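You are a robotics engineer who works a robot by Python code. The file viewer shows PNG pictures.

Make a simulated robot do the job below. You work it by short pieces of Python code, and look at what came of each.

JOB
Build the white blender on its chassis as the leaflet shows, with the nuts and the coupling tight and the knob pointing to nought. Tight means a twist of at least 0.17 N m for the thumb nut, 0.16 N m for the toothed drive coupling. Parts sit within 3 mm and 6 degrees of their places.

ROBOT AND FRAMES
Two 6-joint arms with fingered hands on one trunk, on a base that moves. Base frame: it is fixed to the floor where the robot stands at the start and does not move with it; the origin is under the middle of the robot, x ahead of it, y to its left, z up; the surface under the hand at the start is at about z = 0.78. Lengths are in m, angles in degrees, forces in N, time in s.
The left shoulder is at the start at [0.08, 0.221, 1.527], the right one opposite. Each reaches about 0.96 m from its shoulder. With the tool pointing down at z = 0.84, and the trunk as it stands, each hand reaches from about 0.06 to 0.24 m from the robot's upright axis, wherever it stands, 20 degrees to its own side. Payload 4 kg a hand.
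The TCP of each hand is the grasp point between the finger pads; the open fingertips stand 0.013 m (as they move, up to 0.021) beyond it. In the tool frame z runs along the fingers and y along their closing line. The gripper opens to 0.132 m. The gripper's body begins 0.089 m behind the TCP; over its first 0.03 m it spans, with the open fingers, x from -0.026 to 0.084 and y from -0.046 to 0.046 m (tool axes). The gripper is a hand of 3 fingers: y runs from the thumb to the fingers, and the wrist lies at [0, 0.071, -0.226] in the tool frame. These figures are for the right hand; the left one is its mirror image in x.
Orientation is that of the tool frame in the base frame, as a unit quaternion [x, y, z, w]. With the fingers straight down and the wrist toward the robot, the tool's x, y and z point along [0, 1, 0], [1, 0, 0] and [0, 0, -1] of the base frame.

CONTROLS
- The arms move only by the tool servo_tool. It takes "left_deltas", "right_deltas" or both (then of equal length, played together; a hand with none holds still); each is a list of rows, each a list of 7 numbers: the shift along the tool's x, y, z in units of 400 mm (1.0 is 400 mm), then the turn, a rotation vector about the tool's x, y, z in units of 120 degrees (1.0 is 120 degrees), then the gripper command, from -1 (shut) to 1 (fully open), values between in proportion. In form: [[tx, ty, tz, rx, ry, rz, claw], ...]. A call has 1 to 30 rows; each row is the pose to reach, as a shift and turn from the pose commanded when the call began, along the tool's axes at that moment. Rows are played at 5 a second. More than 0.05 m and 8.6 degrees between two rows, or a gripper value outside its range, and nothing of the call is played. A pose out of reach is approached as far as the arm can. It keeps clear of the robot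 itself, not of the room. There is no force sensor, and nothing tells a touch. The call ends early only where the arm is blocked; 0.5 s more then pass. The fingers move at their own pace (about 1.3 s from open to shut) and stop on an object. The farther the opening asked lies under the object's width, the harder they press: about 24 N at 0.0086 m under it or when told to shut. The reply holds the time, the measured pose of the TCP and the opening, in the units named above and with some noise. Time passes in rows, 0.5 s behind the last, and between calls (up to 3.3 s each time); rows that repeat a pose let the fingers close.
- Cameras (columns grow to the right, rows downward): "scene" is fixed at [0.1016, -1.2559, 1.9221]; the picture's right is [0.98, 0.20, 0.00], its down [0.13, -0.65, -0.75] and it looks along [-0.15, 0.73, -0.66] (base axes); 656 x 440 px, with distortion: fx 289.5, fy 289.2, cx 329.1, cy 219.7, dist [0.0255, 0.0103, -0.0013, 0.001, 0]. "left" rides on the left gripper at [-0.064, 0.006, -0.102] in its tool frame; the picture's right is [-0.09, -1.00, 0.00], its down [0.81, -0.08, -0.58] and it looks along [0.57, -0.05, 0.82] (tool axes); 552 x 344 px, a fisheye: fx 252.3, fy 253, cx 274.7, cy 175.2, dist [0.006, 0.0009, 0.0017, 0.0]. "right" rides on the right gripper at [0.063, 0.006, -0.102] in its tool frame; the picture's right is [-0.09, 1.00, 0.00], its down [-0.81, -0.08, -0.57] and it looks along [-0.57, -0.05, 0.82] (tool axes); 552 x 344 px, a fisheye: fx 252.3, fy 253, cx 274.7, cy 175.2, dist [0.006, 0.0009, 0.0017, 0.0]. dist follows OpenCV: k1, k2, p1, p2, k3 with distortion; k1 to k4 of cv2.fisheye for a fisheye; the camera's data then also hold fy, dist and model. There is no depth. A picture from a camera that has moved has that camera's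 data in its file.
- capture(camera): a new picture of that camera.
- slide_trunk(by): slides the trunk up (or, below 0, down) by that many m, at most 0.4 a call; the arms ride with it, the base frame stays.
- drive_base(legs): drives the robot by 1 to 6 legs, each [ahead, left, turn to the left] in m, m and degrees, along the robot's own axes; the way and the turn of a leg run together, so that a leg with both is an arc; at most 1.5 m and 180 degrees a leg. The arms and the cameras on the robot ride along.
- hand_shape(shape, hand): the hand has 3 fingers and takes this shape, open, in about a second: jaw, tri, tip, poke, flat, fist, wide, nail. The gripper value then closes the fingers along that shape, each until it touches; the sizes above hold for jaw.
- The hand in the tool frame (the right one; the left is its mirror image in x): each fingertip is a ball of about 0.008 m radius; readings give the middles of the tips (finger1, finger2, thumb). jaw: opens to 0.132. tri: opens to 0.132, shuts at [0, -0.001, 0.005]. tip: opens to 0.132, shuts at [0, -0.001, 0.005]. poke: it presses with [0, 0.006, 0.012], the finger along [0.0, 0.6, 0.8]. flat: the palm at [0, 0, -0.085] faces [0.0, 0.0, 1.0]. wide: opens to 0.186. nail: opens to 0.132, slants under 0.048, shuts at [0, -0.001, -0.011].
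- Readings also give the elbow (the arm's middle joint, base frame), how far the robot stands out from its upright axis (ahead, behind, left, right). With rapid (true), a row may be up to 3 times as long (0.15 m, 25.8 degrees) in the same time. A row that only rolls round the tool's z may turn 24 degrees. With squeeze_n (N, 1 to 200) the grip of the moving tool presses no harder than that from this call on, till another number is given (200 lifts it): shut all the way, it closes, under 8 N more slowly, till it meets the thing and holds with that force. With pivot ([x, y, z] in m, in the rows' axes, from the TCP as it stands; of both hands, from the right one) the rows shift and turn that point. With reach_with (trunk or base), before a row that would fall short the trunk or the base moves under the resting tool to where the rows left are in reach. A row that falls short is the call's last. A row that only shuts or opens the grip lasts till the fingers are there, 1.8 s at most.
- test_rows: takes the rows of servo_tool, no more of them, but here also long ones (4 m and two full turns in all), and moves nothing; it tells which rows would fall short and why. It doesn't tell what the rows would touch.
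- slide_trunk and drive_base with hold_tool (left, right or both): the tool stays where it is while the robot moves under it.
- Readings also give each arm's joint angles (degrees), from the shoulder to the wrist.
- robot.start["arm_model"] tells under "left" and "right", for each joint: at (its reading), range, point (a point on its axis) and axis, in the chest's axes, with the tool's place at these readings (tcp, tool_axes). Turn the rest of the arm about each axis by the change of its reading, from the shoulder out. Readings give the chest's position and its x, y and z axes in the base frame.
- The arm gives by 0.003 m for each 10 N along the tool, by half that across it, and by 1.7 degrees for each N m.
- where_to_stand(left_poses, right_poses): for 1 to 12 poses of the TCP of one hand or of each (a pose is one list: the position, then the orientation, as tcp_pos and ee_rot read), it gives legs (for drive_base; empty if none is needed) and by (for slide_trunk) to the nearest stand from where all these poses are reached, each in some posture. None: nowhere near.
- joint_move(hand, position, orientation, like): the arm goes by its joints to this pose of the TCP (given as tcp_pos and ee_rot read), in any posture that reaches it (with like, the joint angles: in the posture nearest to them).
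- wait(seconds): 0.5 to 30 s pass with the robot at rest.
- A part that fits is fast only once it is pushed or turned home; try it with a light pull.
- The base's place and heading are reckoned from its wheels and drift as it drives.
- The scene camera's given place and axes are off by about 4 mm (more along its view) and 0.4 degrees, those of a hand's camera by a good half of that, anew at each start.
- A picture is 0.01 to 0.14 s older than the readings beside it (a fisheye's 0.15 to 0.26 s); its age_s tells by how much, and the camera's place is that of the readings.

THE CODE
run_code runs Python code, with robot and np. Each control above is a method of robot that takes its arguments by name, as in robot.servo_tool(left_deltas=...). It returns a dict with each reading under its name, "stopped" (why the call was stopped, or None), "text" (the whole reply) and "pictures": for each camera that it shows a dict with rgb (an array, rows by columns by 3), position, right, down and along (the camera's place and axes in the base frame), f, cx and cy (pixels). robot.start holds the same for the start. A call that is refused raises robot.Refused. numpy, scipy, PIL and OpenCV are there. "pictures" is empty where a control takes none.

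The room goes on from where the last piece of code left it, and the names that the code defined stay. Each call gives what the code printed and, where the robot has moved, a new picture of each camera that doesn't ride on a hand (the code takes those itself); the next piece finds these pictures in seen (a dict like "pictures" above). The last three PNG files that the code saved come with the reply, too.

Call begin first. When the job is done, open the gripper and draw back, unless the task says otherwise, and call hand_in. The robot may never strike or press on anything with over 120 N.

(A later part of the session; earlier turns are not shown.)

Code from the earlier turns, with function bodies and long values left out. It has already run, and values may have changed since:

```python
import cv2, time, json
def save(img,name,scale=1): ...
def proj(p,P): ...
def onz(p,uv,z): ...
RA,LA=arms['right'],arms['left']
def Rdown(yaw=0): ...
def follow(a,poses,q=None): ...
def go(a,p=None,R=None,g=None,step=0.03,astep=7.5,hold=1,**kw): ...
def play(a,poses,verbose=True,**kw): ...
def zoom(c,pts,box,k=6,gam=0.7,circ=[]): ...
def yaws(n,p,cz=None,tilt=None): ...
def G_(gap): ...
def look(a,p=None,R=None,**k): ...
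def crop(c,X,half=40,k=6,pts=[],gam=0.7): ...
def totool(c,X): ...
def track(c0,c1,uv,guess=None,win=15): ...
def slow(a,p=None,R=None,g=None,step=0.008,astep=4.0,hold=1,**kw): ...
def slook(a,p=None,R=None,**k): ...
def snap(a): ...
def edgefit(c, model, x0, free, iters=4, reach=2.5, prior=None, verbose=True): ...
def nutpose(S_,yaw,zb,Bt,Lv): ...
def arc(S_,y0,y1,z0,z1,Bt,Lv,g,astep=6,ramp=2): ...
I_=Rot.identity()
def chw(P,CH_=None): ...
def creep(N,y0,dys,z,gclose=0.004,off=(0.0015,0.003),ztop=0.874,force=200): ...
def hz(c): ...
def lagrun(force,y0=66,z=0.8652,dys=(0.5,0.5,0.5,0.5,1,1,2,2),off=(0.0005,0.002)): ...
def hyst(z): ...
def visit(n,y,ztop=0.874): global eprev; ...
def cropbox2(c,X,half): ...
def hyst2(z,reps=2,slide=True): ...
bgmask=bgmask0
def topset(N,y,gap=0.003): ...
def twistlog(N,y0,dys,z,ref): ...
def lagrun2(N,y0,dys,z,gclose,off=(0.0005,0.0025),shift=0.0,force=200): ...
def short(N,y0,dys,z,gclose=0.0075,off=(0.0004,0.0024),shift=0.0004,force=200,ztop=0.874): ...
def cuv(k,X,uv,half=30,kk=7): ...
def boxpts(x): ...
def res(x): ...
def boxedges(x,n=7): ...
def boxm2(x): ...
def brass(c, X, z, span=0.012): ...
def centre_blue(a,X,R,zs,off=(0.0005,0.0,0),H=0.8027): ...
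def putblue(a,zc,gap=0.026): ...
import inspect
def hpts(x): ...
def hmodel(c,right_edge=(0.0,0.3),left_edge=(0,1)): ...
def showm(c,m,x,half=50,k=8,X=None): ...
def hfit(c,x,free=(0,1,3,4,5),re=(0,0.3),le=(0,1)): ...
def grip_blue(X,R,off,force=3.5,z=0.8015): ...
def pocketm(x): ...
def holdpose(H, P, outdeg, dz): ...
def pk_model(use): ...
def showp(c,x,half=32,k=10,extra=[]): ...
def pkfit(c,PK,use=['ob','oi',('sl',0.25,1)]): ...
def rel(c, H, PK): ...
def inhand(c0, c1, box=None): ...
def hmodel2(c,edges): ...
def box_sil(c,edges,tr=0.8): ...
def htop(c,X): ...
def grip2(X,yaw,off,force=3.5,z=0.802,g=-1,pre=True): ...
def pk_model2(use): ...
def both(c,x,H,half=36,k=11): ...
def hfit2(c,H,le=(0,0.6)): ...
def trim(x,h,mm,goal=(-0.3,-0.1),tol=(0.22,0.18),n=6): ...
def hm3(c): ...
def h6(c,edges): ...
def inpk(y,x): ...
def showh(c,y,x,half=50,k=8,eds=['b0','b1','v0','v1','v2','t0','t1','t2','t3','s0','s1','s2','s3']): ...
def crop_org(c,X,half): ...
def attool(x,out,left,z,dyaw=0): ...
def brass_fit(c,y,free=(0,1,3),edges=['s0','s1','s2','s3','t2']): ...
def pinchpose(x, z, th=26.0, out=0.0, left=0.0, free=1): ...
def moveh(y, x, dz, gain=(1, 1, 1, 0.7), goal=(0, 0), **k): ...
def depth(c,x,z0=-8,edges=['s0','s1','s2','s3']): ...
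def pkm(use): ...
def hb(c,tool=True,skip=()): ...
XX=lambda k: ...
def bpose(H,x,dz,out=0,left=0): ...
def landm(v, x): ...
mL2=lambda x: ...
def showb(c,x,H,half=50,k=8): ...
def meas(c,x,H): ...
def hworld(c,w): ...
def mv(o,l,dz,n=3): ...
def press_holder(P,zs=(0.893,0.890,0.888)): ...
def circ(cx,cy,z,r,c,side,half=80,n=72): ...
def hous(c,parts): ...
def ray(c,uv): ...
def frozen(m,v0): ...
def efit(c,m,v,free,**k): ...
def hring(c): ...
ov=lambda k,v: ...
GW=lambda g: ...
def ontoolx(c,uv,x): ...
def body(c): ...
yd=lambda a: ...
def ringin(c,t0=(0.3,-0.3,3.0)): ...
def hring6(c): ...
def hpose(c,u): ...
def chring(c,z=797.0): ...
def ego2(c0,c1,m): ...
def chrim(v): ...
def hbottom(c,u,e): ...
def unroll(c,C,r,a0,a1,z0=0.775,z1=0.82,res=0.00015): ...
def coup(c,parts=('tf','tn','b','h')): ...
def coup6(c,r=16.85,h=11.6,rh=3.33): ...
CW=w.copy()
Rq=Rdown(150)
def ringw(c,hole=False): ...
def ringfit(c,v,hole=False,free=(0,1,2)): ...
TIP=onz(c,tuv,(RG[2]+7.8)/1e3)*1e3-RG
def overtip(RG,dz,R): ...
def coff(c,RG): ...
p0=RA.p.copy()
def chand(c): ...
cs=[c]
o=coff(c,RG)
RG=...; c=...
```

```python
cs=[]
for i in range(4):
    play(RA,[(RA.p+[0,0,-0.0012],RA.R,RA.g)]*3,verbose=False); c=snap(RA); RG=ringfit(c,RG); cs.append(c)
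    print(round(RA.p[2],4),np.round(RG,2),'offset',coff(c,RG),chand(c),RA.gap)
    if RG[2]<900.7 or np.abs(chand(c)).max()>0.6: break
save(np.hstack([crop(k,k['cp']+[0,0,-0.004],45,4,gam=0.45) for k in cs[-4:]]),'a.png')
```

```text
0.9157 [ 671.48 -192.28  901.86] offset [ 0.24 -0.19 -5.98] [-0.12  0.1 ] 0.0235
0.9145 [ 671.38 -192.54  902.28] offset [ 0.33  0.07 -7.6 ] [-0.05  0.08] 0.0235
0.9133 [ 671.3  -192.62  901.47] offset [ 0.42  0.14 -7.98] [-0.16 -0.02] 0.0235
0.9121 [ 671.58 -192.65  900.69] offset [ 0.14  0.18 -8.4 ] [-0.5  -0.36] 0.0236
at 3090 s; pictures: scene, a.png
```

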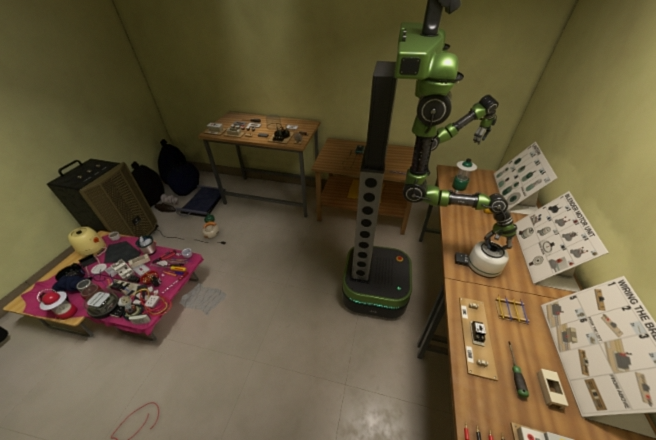

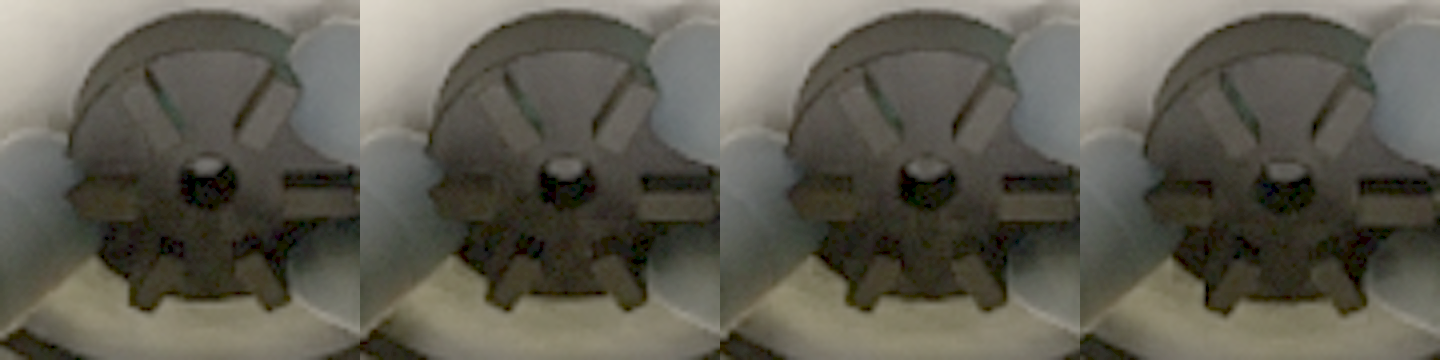

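```python
CW[:2]=[1.4,2.8]; B_=np.array([CW[0],CW[1],0])/1e3
SX=RA.p+RA.R.apply(B_); print(SX)
ps=arc(SX,150,75,0.9128,0.9125,B_,I_,RA.g,astep=6); f=follow(RA,ps); print(f)
play(RA,ps+[ps[-1]]*3); c1=snap(RA); print(RA.tips)
play(RA,[(RA.p,RA.R,G_(0.042))]*3,verbose=False); c2=snap(RA)
def cheight(c,RG,h0):
    # coupling's foot above the housing's top, taking it concentric with the shaft
    RG=ringfit(c,RG); ax=RG+TIP; t=totool(c,np.r_[ax[:2],RG[2]-6.85+h0]/1e3)*1e3
    a=np.linspace(-180,180,90,endpoint=False); U=np.c_[np.cos(np.radians(a)),np.sin(np.radians(a)),0*a]; X_=c['cR'].apply([1,0,0]); d=(a-np.degrees(np.arctan2(X_[1],X_[0]))+180)%360-180; Y_=c['cR'].apply([0,1,0])
    m=lambda v:[((U*16.85+np.r_[ax[:2]+Y_[:2]*v[1],RG[2]-6.85+v[0]])/1e3,np.abs(d)<50)]
    v=edgefit(c,m,[h0,0],[0,1],reach=4,verbose=False); v=edgefit(c,m,v,[0,1],reach=1.5,verbose=False); return RG,np.round(v,2)
def tphase(c,RG,h):
    ax=RG+TIP; a=np.arange(0,360,2.); r=np.linspace(0.0095,0.015,6); z=(RG[2]-6.85+h+11.6+2.5)/1e3
    P=np.stack([ax[0]/1e3+r[:,None]*np.cos(np.radians(a)),ax[1]/1e3+r[:,None]*np.sin(np.radians(a)),np.full((6,180),z)],-1); m=proj(c,P).astype(np.float32)
    g=cv2.remap(np.sqrt(c['rgb'].astype(np.float32).sum(-1)),m[...,0],m[...,1],cv2.INTER_LINEAR).mean(0); e=np.abs(np.roll(g,-1)-np.roll(g,1))
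    return round(np.degrees(np.angle((e*np.exp(6j*np.radians(a))).sum()))/6%60,1)
RG,hv=cheight(c2,RG,6.5); print(RG,hv,tphase(c2,RG,hv[0]))
ps=arc(SX,75,155,0.9135,0.9135,B_,I_,G_(0.042),astep=8); play(RA,ps+[ps[-1]]*3,verbose=False); c3=snap(RA)
RG,hv=cheight(c3,RG,hv[0]); print(RG,hv,tphase(c3,RG,hv[0]))
save(np.hstack([crop(k,k['cp']+[0,0,-0.004],45,6,gam=0.45) for k in (c1,c2,c3)]),'a.png')
```

```text
[ 0.6718 -0.1927  0.9121]
('ok', np.float64(13.1), array([   1.,    6.,   87.,  -40., -102.,  -81.]))
right t=3093.3 pos=[ 0.6796 -0.2002  0.9145] err(mm)=[ 7.2 -4.4  2. ] roterr=[-0.4 -0.3 -0.1] gap=0.0235 q=[1.4, 6.3, 0.0, 87.4, -39.9, -101.5, -81.5]
[[ 0.0128  0.0195  0.0047]
 [-0.0124  0.0182  0.0039]
 [ 0.0001 -0.0175  0.0038]]
[ 673.3941 -193.3701  901.8248] [6.71 0.53] 11.3
[ 671.9686 -193.8507  902.6034] [ 7.49 -0.21] 18.8
at 3098 s; pictures: scene, a.png
```

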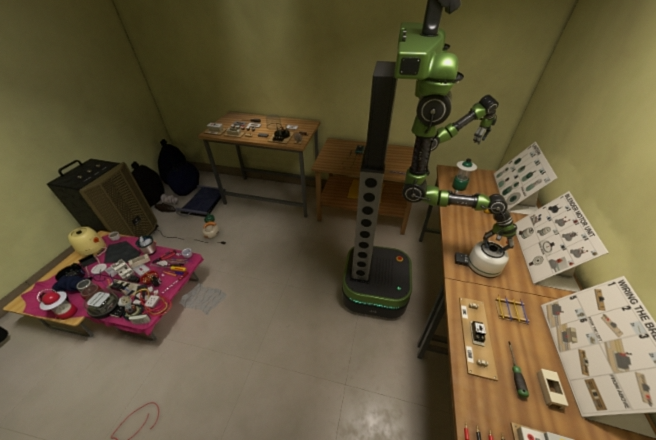

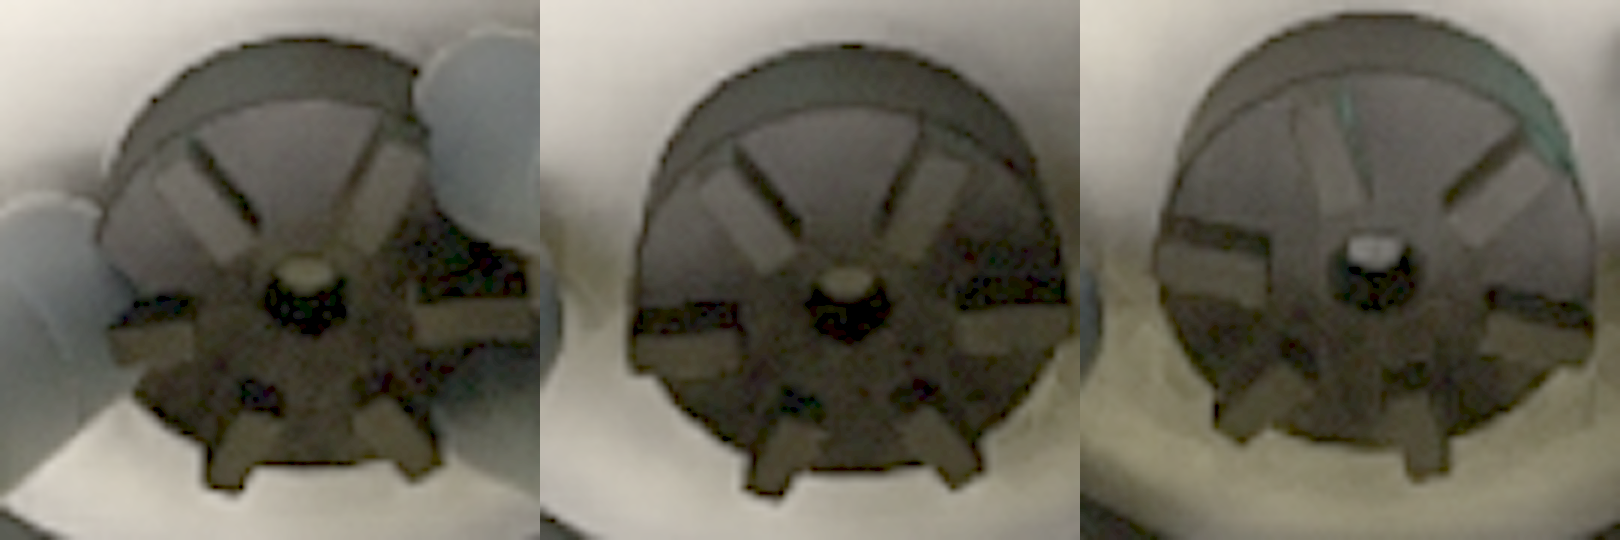

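```python
def knobshaft(c,C=None):
    X=chw([-0.115,0,0.821]); uv=proj(c,X); return X,uv
cref=c3; HH=hv[0]; LOG=[]
def boxshift(c0,c1,RG0,RG1):
    X=chw([[-0.115,0,0.821]]); uv0=proj(c0,X).astype(np.float32); uv1=track(c0,c1,uv0,proj(c1,X)); d=onz(c1,uv1,0.821)*1e3-X[0]*1e3-(RG1-RG0)*[1,1,0]; return round(-np.degrees(d[1]/115),2)
RG0=RG.copy()
def cstroke(force=5,g=0.022,y0=155,y1=75,astep=7):
    global RG,HH,SX
    z=(RG[2]-6.85+HH)/1e3+0.0105
    SX=np.r_[(RG+TIP)[:2]/1e3,0]; p,R=nutpose(SX,y0,z,B_,I_)
    ok=play(RA,[(p,R,RA.g)]*2+[(p,R,G_(g))]*3,squeeze_n=force,verbose=False)
    ps=arc(SX,y0,y1,z,z-0.0003,B_,I_,G_(g),astep=astep); ok=ok and play(RA,ps+[ps[-1]]*2,verbose=False); gp=RA.gap; ca=snap(RA)
    ok=ok and play(RA,[(RA.p,RA.R,G_(0.042))]*2,verbose=False)
    ps=arc(SX,y1,y0,z+0.001,z+0.001,B_,I_,G_(0.042),astep=8); ok=ok and play(RA,ps+[ps[-1]]*3,verbose=False); cb=snap(RA)
    RG,hv=cheight(cb,RG,HH); HH=hv[0]; ph=tphase(cb,RG,HH); LOG.append((ca,cb,ph,HH))
    print('z',round(z,4),'gap',gp,'ring',np.round(RG,1),'h',hv,'phase',ph,'chassis turn',boxshift(cref,cb,RG0,RG)); return ok
for i in range(5):
    if not cstroke(): break
save(np.hstack([crop(k[1],k[1]['cp']+[0,0,-0.004],42,4,gam=0.45) for k in LOG[-5:]]),'a.png')
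```

```text
z 0.9137 gap 0.0291 ring [ 671.9 -192.5  901.2] h [ 7.23 -0.23] phase 4.0 chassis turn 0.07
z 0.9121 gap 0.0289 ring [ 671.6 -192.8  902.2] h [ 6.88 -0.21] phase 51.1 chassis turn 0.12
z 0.9127 gap 0.0272 ring [ 671.6 -193.8  902. ] h [ 6.63 -0.17] phase 40.6 chassis turn 0.16
z 0.9123 gap 0.0275 ring [ 671.6 -193.8  901.6] h [ 6.43 -0.14] phase 28.8 chassis turn 0.19
z 0.9117 gap 0.0263 ring [ 671.9 -193.   901.8] h [ 6.3  -0.23] phase 14.3 chassis turn 0.09
at 3146 s; pictures: scene, a.png
```

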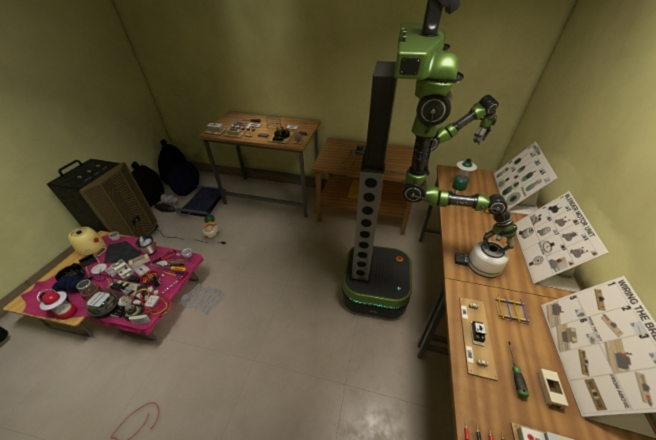

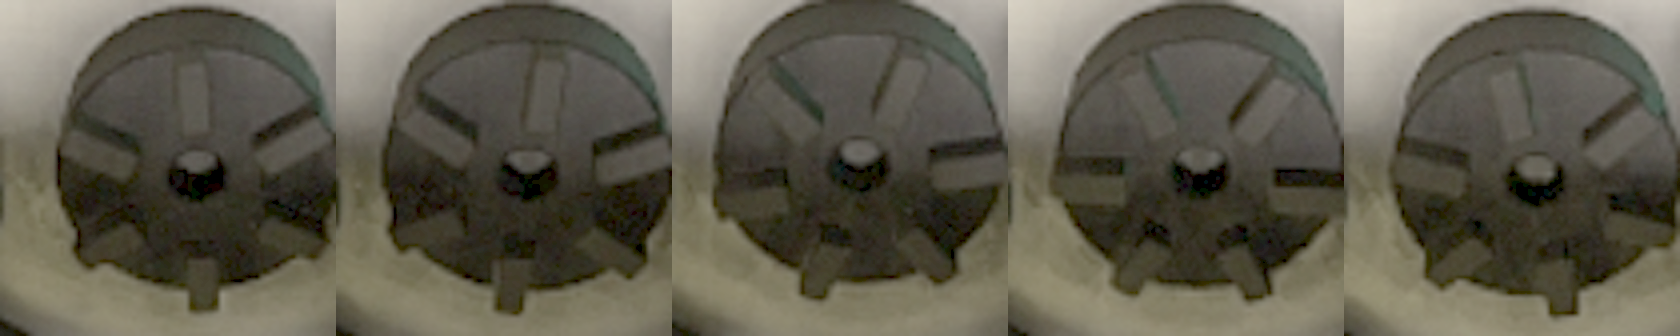

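```python
def batch(n,**k):
    for i in range(n):
        ph0=LOG[-1][2]
        if not cstroke(**k): break
        d=(LOG[-1][2]-ph0+30)%60-30
        if abs(d+13)>7: print('step differs',d); break
    save(np.hstack([crop(k[1],k[1]['cp']+[0,0,-0.004],42,4,gam=0.45) for k in LOG[-5:]]),'a.png')
batch(8)
```

```text
z 0.9117 gap 0.0271 ring [ 671.5 -192.9  902.3] h [ 5.8  -0.17] phase 0.9 chassis turn 0.18
z 0.9118 gap 0.0286 ring [ 671.1 -192.6  901.4] h [ 5.85 -0.23] phase 47.8 chassis turn 0.17
z 0.9109 gap 0.0269 ring [ 672.7 -193.   902.1] h [ 5.62 -0.16] phase 31.0 chassis turn -0.0
z 0.9114 gap 0.0288 ring [ 671.6 -193.3  903. ] h [ 5.22 -0.12] phase 16.7 chassis turn 0.12
z 0.9119 gap 0.0258 ring [ 671.9 -193.4  903. ] h [ 5.02 -0.19] phase 58.2 chassis turn -0.25
z 0.9117 gap 0.0284 ring [ 671.3 -193.5  902.6] h [ 4.83 -0.21] phase 42.5 chassis turn -0.06
z 0.9111 gap 0.0279 ring [ 671.5 -193.2  902. ] h [ 4.56 -0.19] phase 29.2 chassis turn -0.12
z 0.9102 gap 0.0284 ring [ 671.1 -193.1  902. ] h [ 4.45 -0.22] phase 11.2 chassis turn 0.09
at 3223 s; pictures: scene, a.png
```

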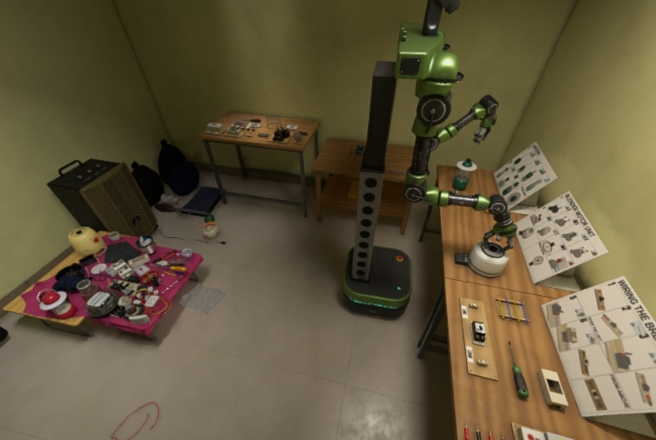

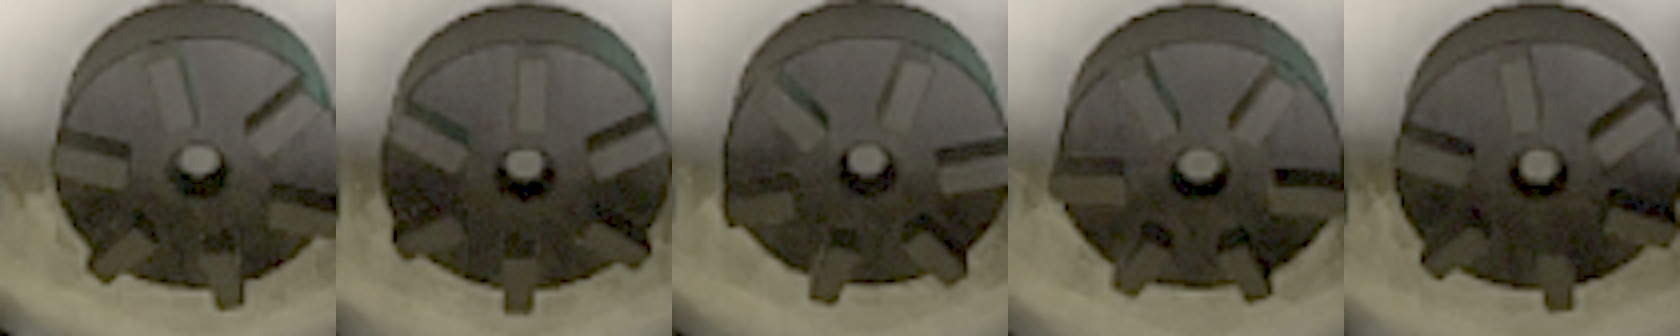

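```python
src=inspect.getsource(cstroke).replace("z=(RG[2]-6.85+HH)/1e3+0.0105","z=max((RG[2]-6.85+HH)/1e3+0.0105,0.9097)")
exec(src)
def batch(n,**k):
    for i in range(n):
        ph0=LOG[-1][2]
        if not cstroke(**k): break
        d=(LOG[-1][2]-ph0+30)%60-30
        if abs(d+15)>7: print('step differs',d); break
    save(np.hstack([crop(k[1],k[1]['cp']+[0,0,-0.004],42,4,gam=0.45) for k in LOG[-5:]]),'a.png')
batch(8)
```

```text
z 0.9101 gap 0.0284 ring [ 671.1 -192.8  901.9] h [ 4.28 -0.24] phase 59.3 chassis turn 0.12
z 0.9099 gap 0.029 ring [ 671.4 -193.9  902.6] h [ 3.87 -0.14] phase 31.9 chassis turn 0.08
step differs -27.4
at 3242 s; pictures: scene, a.png
```

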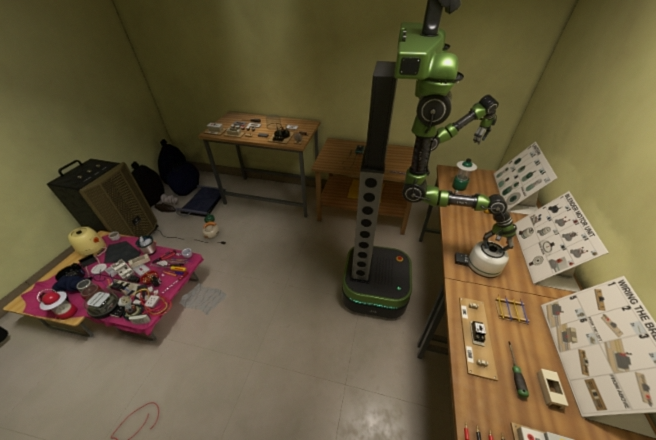

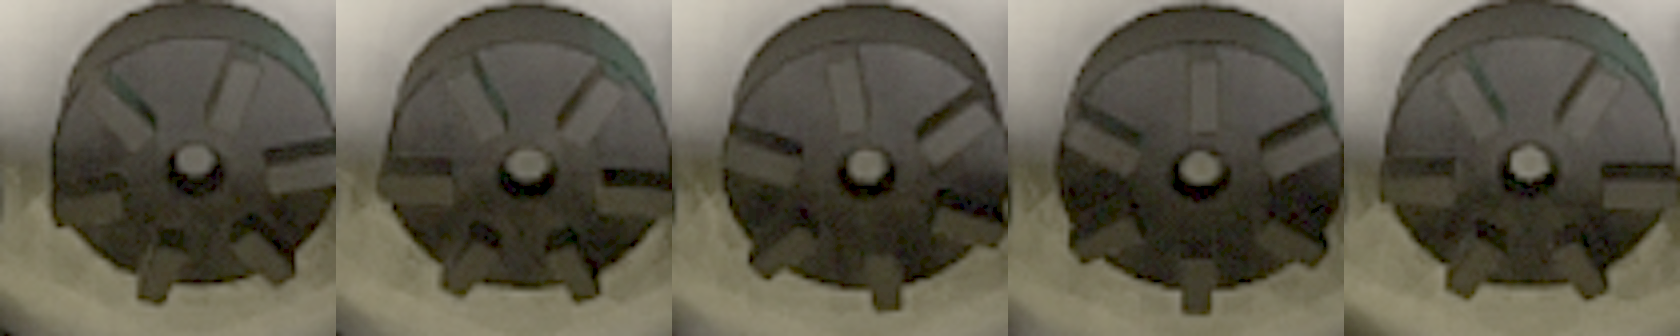

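```python
batch(1); ca,cb=LOG[-1][:2]; ca0=LOG[-2][0]; ca1=LOG[-3][0]
for k in (ca0,ca): print(ego2(ca1,k,bgmask(ca1)))
save(np.hstack([crop(k,k['cp']+[0,0,-0.004],45,4,gam=0.45) for k in (ca1,ca0,ca,cb)]),'b.png')
```

```text
z 0.9101 gap 0.0269 ring [ 670.9 -192.8  901.6] h [ 4.13 -0.2 ] phase 16.7 chassis turn 0.17
(array([-0.19, -0.38,  0.34,  0.15,  0.12, -0.01]), 226, np.float64(0.1))
(array([-0.34, -0.1 , -0.29, -0.08, -0.21, -0.11]), 227, np.float64(0.11))
at 3252 s; pictures: scene, a.png, b.png
```

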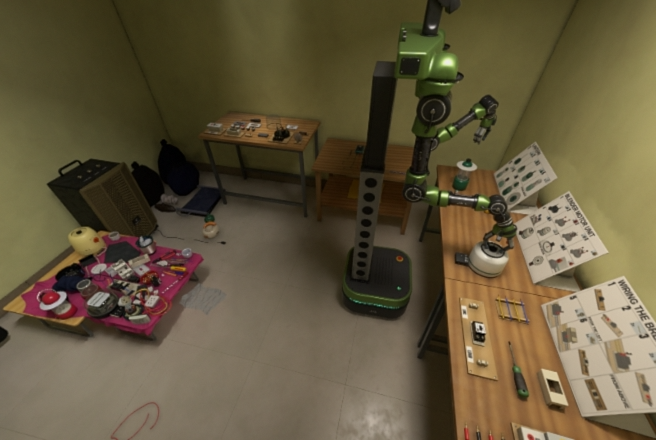

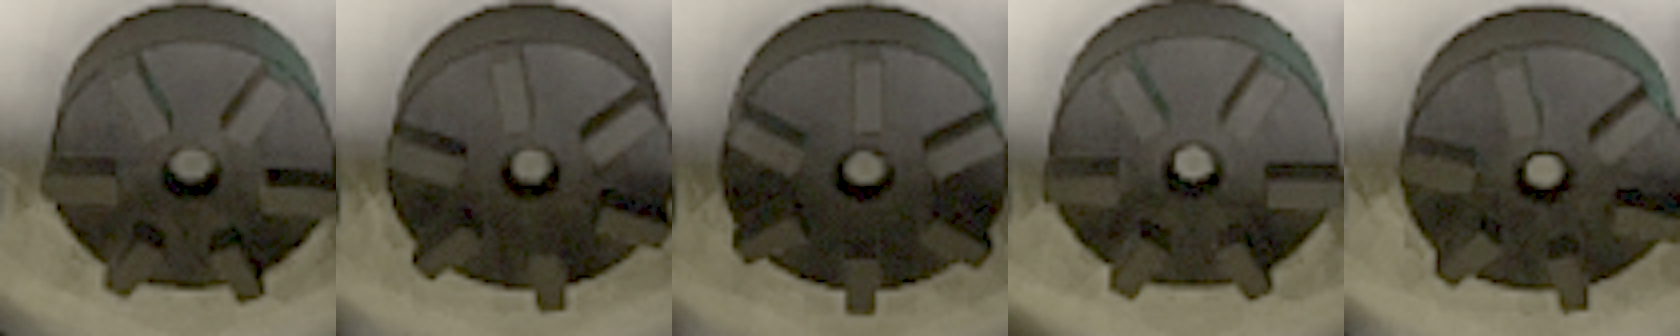

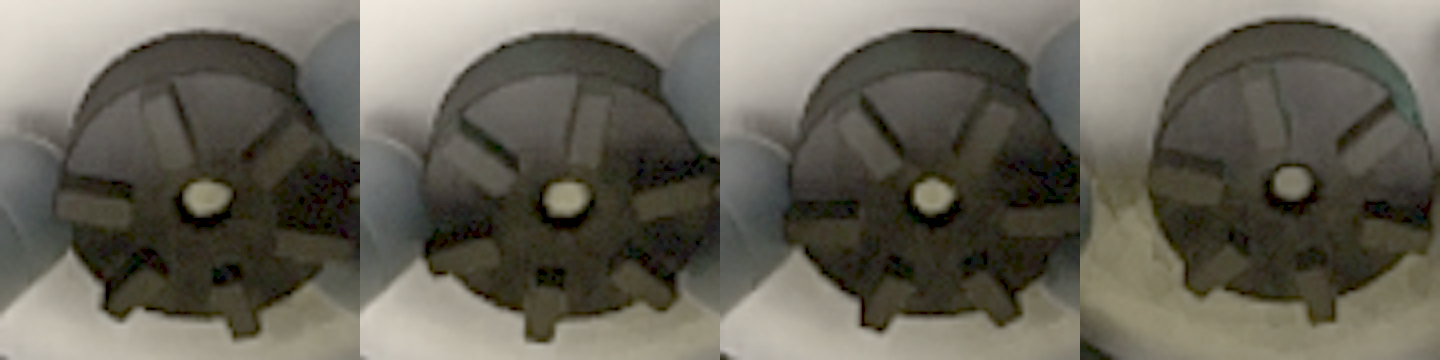

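```python
batch(7)
```

```text
z 0.9097 gap 0.0279 ring [ 670.9 -193.1  902.1] h [ 3.63 -0.21] phase 1.3 chassis turn -0.02
z 0.9097 gap 0.0275 ring [ 670.4 -192.4  902.3] h [ 3.63 -0.18] phase 46.2 chassis turn -0.1
z 0.9097 gap 0.0285 ring [ 670.7 -193.   901.9] h [ 3.23 -0.14] phase 43.7 chassis turn 0.25
step differs -2.5
at 3281 s; pictures: scene, a.png
```

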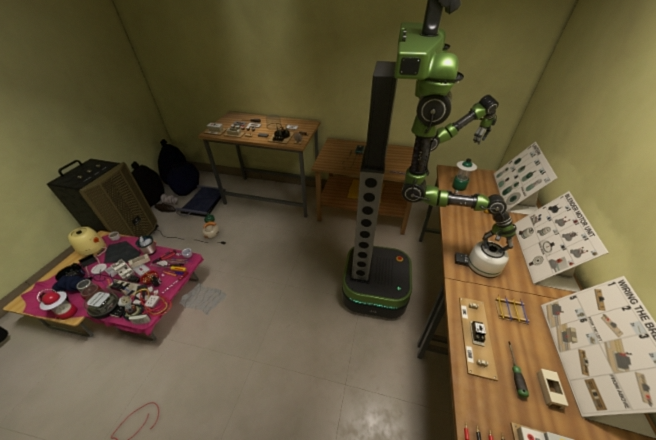

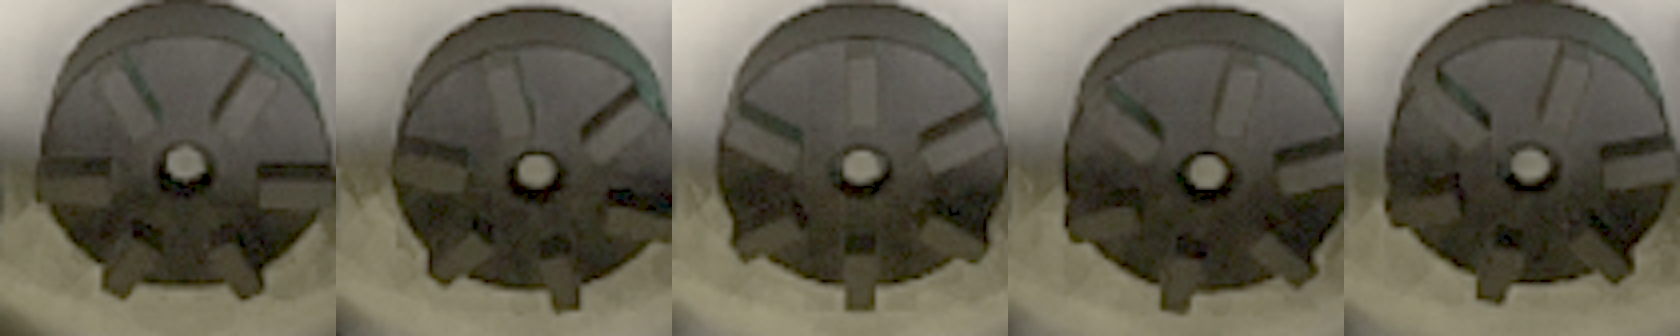

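```python
def tlog(force,g,yaws_,z=0.9097,hold=3,rel_=True):
    global RG,HH,SX
    SX=np.r_[(RG+TIP)[:2]/1e3,0]; y0=yaws_[0]; p,R=nutpose(SX,y0,z,B_,I_)
    slow(RA,p,R,G_(0.042),step=0.003,astep=7,hold=3,verbose=False); cs=[snap(RA)]; RG=ringfit(cs[0],RG); ph0=tphase(cs[0],RG,HH)
    play(RA,[(p,R,G_(g))]*5,squeeze_n=force,verbose=False); cs.append(snap(RA)); print('gripped',RA.gap,round(yd(RA),4),'phase',ph0,tphase(cs[1],ringfit(cs[1],RG),HH),ego2(cs[0],cs[1],bgmask(cs[0]))[0])
    for y in yaws_[1:]:
        ps=arc(SX,y0,y,z,z,B_,I_,G_(g),astep=3); play(RA,ps+[ps[-1]]*hold,verbose=False); y0=y; c=snap(RA); cs.append(c); r=ringfit(c,RG)
        print(y,RA.gap,round(yd(RA),4),'ring',np.round(r,1),'phase',tphase(c,r,HH),'roterr',np.round(np.degrees((RA.mR*RA.R.inv()).as_rotvec()),2))
    play(RA,[(RA.p,RA.R,G_(0.042))]*4,verbose=False); c=snap(RA); r=ringfit(c,RG); print('released phase',tphase(c,r,HH),'wind-up',ego2(c,cs[-1],bgmask(c))[0]); cs.append(c)
    save(np.hstack([crop(k,k['cp']+[0,0,-0.004],42,4,gam=0.45) for k in cs[-5:]]),'a.png'); return cs
cs=tlog(5,0.022,[150,140,130,120])
```

```text
gripped 0.0288 0.0432 phase 44.3 43.2 [-0.08 -0.03 -0.    0.    0.08  0.01]
140 0.0282 0.0436 ring [ 671.2 -193.7  902.6] phase 44.1 roterr [-0.26  0.01  0.16]
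130 0.028 0.0425 ring [ 671.7 -193.4  903. ] phase 42.6 roterr [-0.15  0.07 -0.01]
120 0.0282 0.0433 ring [ 672.  -193.3  902.7] phase 39.6 roterr [-0.22 -0.06  0.27]
released phase 42.2 wind-up [-0.1   0.14 -0.37 -0.03 -0.04  0.11]
at 3291 s; pictures: scene, a.png
```

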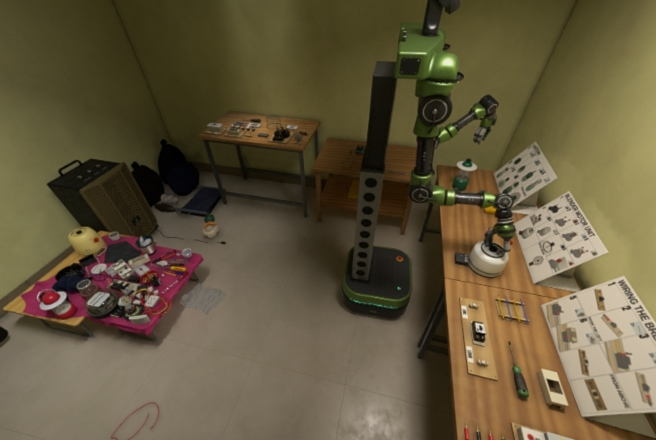

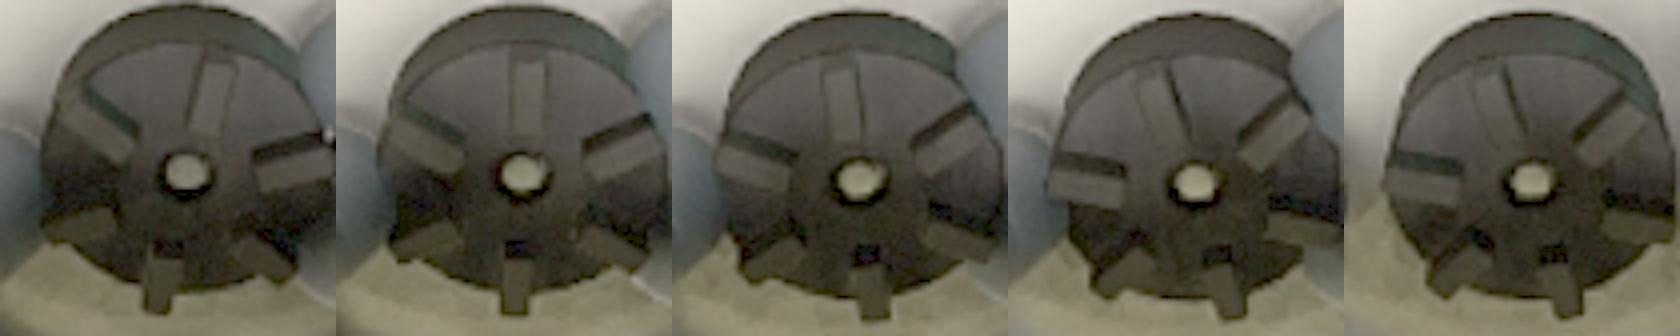

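```python
HH=3.2
cs=tlog(14,0.019,[152,144,136,128,120]); print('chassis',boxshift(cref,cs[0],RG0,RG))
```

```text
gripped 0.028 0.043 phase 44.3 42.6 [-0.11  0.16 -0.32  0.07 -0.01 -0.03]
144 0.0278 0.0408 ring [ 672.  -193.5  903.1] phase 42.2 roterr [-0.15  0.05  0.51]
136 0.0278 0.0418 ring [ 671.6 -193.5  902.6] phase 35.5 roterr [-0.04  0.11  0.41]
128 0.0266 0.042 ring [ 671.6 -193.9  902.4] phase 28.1 roterr [-0.11 -0.04  0.43]
120 0.0261 0.0414 ring [ 671.1 -194.1  902.3] phase 22.1 roterr [-0.25  0.05  0.49]
released phase 22.3 wind-up [ 0.76  1.11 -0.43 -0.02 -0.1   0.47]
chassis -0.09
at 3304 s; pictures: scene, a.png
```

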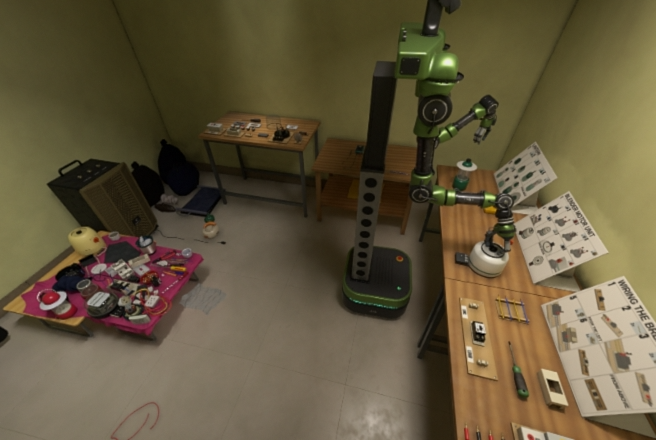

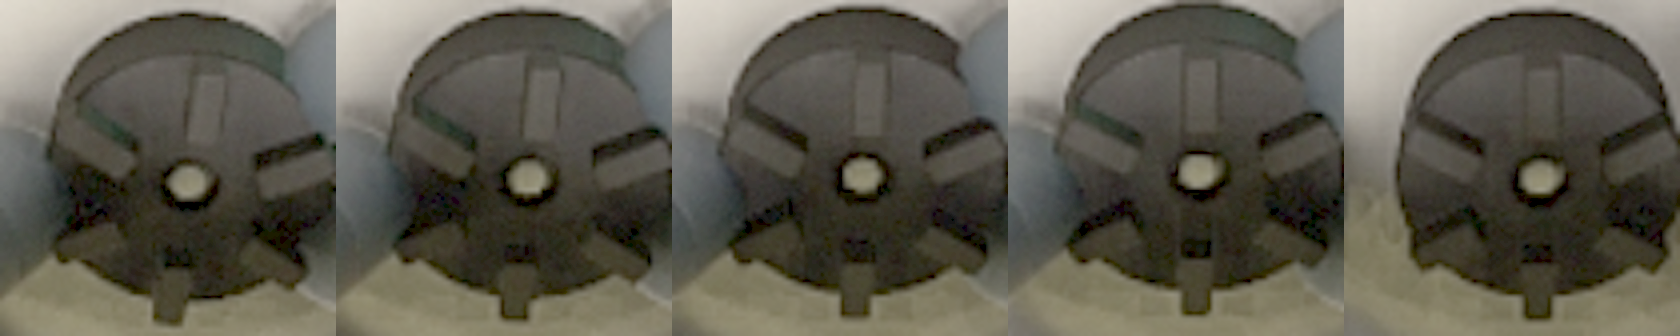

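```python
slow(RA,np.r_[RA.p[:2],0.95],step=0.008,hold=0,verbose=False)
c=look(RA,[0.62,-0.19,0.97],Rdown(120)); save(c['rgb'],'a.png',2)
save(np.vstack([zoom(k,[],(250,0,500,120),4,0.6) for k in (cs[0],cs[-1])]),'b.png')
```

```text
right t=3307.4 pos=[ 0.6289 -0.1958  0.9708] err(mm)=[ 8.9 -5.8  0.8] roterr=[-0.4  0.   0. ] gap=0.0417 q=[2.3, -8.9, 0.0, 113.5, -33.6, -82.0, -124.2]
at 3307 s; pictures: scene, a.png, b.png
```

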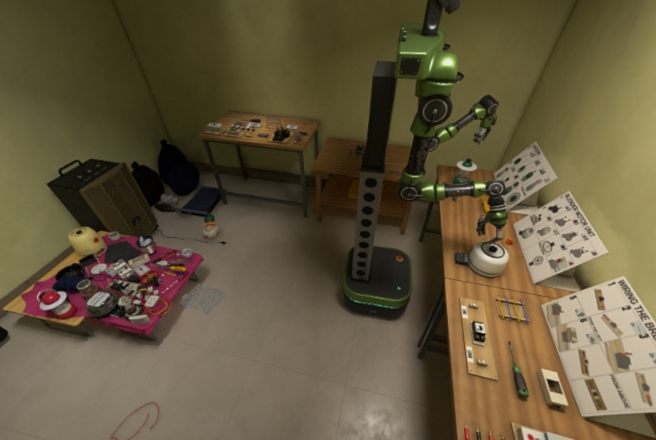

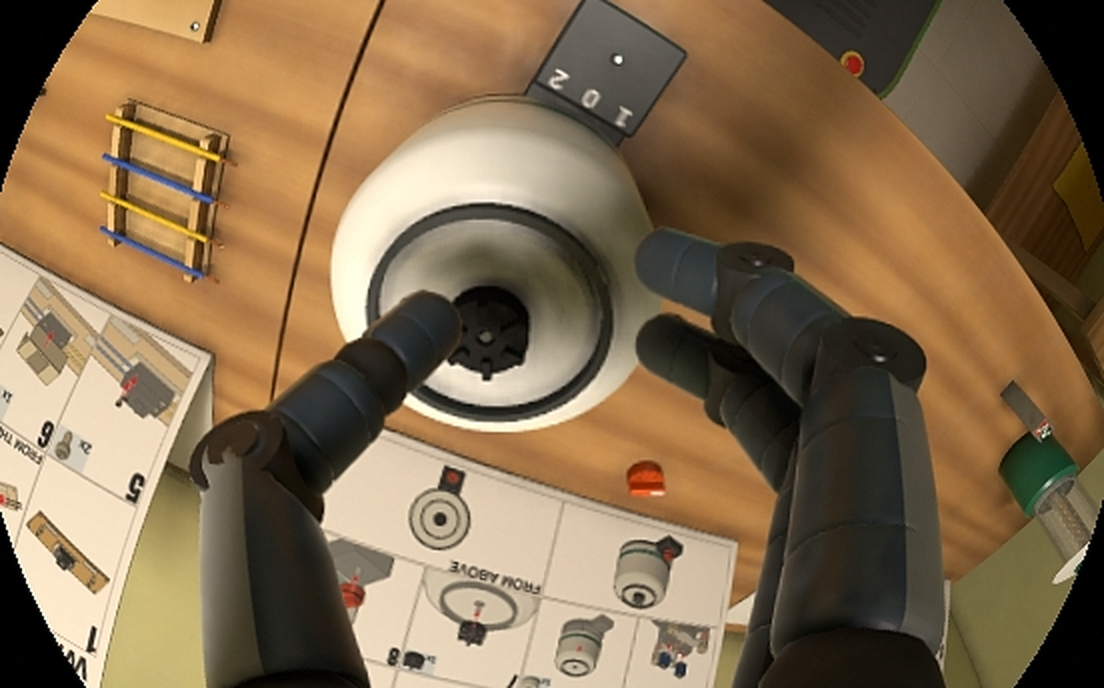

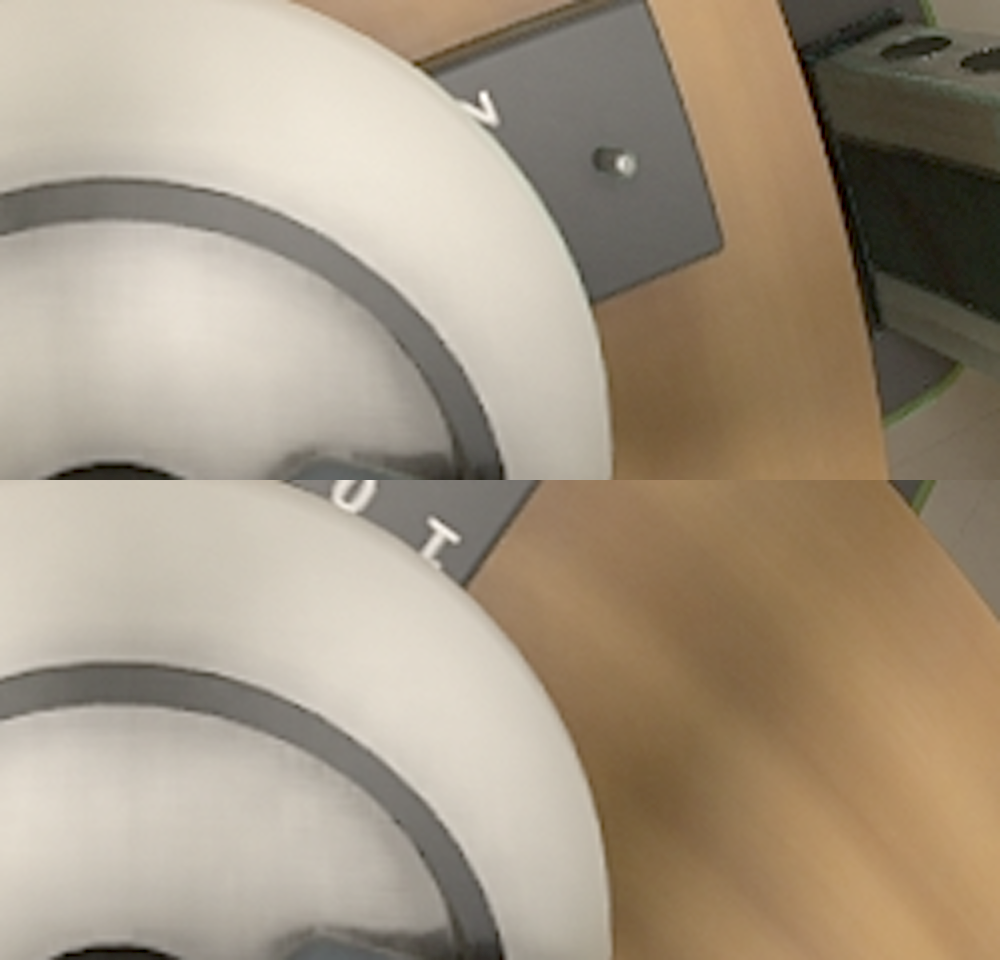

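```python
ks=onz(c,np.array([[618/2-0.25,59/2-0.25]]),0.821); print(ks,np.degrees(np.arctan2(RG[1]/1e3-ks[1],RG[0]/1e3-ks[0])))
go(RA,[RG[0]/1e3,RG[1]/1e3,0.94],Rdown(140),verbose=False)
cs=tlog(10,0.020,[140,132,124])
```

```text
[ 0.5579 -0.1816  0.821 ] -5.895382309618745
gripped 0.0265 0.0426 phase 24.8 24.2 [-0.02 -0.25 -0.45  0.1   0.08  0.01]
132 0.0272 0.0404 ring [ 672.8 -193.   902.9] phase 23.5 roterr [-0.08  0.21  0.45]
124 0.0274 0.0404 ring [ 673.3 -192.7  902.9] phase 21.0 roterr [-0.18  0.19  0.55]
released phase 20.6 wind-up [-1.41 -0.56 -0.02 -0.    0.21  0.62]
at 3319 s; pictures: scene, a.png
```

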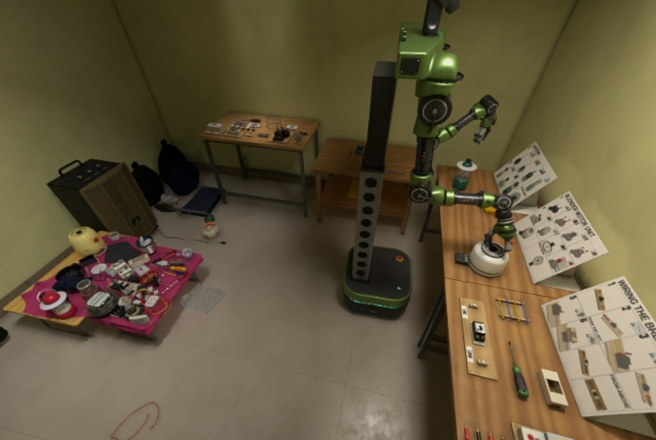

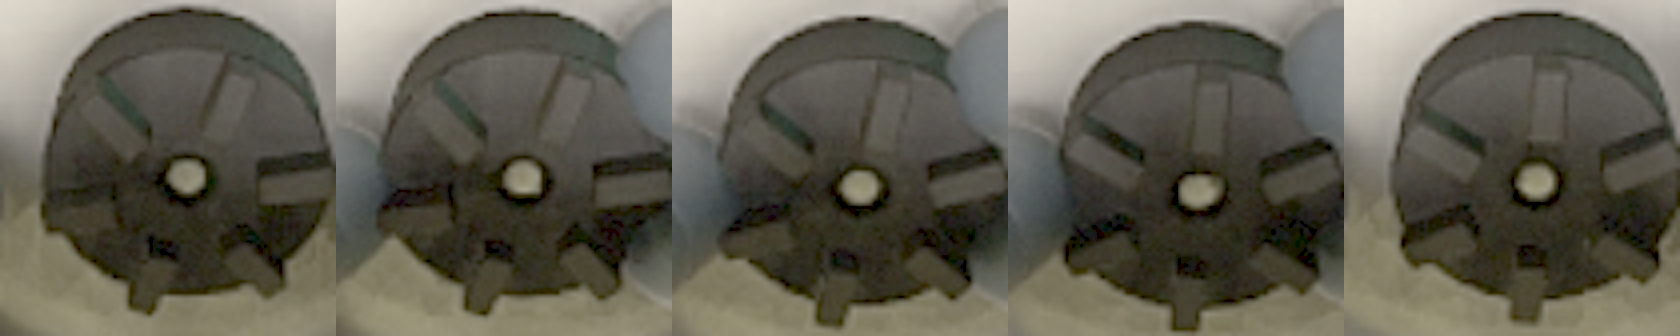

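```python
slow(RA,RA.p+[0,0,0.05])
go(RA,RA.p+[0,0,0.03])
S0=np.array([0.5579,-0.1816,0.821])
print(yaws('right',[0.558,-0.182,0.84]))
print(yaws('right',[0.558,-0.182,0.90]))
print(yaws('right',[0.838,0,0.81]), yaws('right',[0.838,0,0.81],cz=1.45), yaws('right',[0.838,0,0.81],cz=1.40))
print(yaws('right',[0.558,-0.182,0.83],cz=1.45),yaws('right',[0.558,-0.182,0.83],cz=1.40))
c=snap(RA); save(c['rgb'],'a.png',2)
```

```text
right t=3320.7 pos=[ 0.6816 -0.1973  0.9614] err(mm)=[ 8.  -2.1  1.7] roterr=[-0.3  0.   0.2] gap=0.0425 q=[3.0, -1.8, 0.0, 104.7, -31.9, -78.1, -127.0]
right t=3321.5 pos=[ 0.6811 -0.2005  0.991 ] err(mm)=[ 7.5 -5.3  1.3] roterr=[-0.2 -0.1  0.2] gap=0.0425 q=[3.2, -1.1, 0.0, 108.9, -31.4, -82.1, -129.9]
[[-180, -70], [40, 160]]
[[-180, -90], [60, 160]]
[[-180, -180], [-160, -130], [160, 170]] [[-180, -180], [-160, -80], [100, 170]] [[-180, -180], [-160, -50], [70, 170]]
[[-180, -90], [60, 160]] [[-180, -100], [80, 160]]
at 3322 s; pictures: scene, a.png
```

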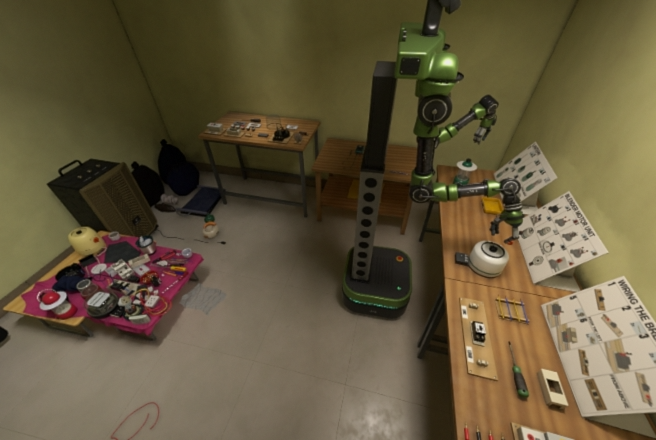

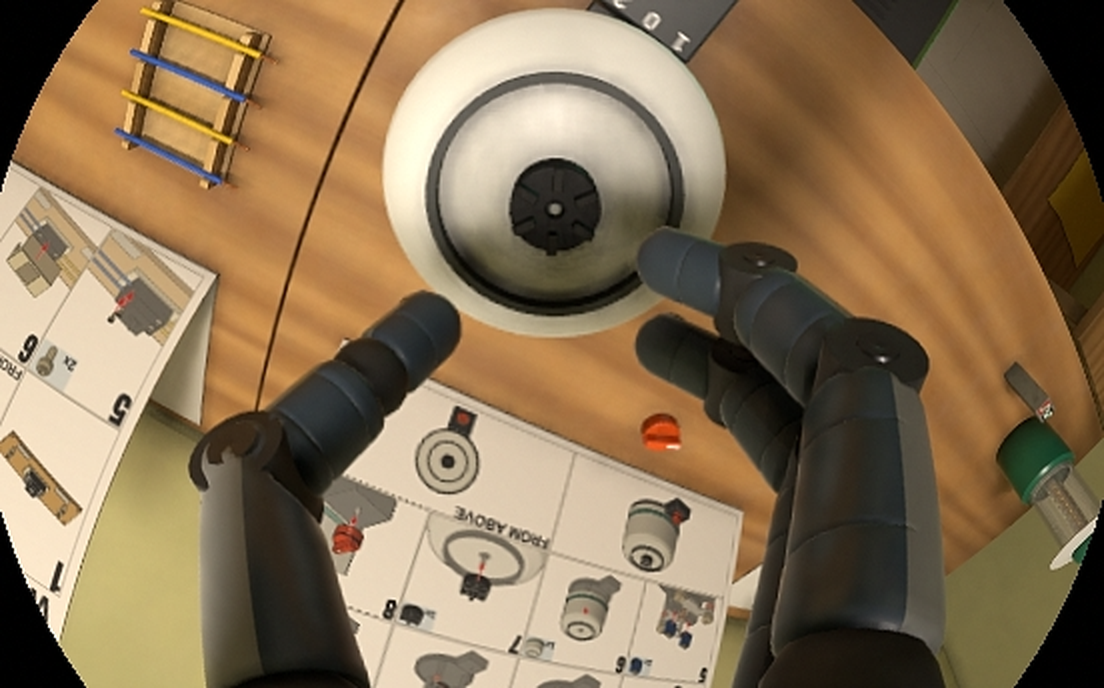

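```python
go(RA,[0.553,-0.182,0.97],Rdown(84),g=G_(0.06))
c=slook(RA,[0.550,-0.181,0.875],Rdown(84),step=0.015)
cs1=c
save(c['rgb'],'a.png',2)
save(crop(c,S0,50,8),'b.png')
```

```text
right t=3323.4 pos=[ 0.5619 -0.1867  0.9712] err(mm)=[ 8.9 -4.7  1.2] roterr=[-0.5 -0.2 -0.1] gap=0.0591 q=[-1.3, -12.8, 0.0, 116.9, -41.9, -105.4, -93.3]
right t=3325.7 pos=[ 0.5584 -0.1837  0.8772] err(mm)=[ 8.4 -2.7  2.2] roterr=[-0.5 -0.2  0. ] gap=0.0592 q=[-1.5, -13.3, 0.0, 101.3, -40.1, -93.4, -82.7]
at 3326 s; pictures: scene, a.png, b.png
```

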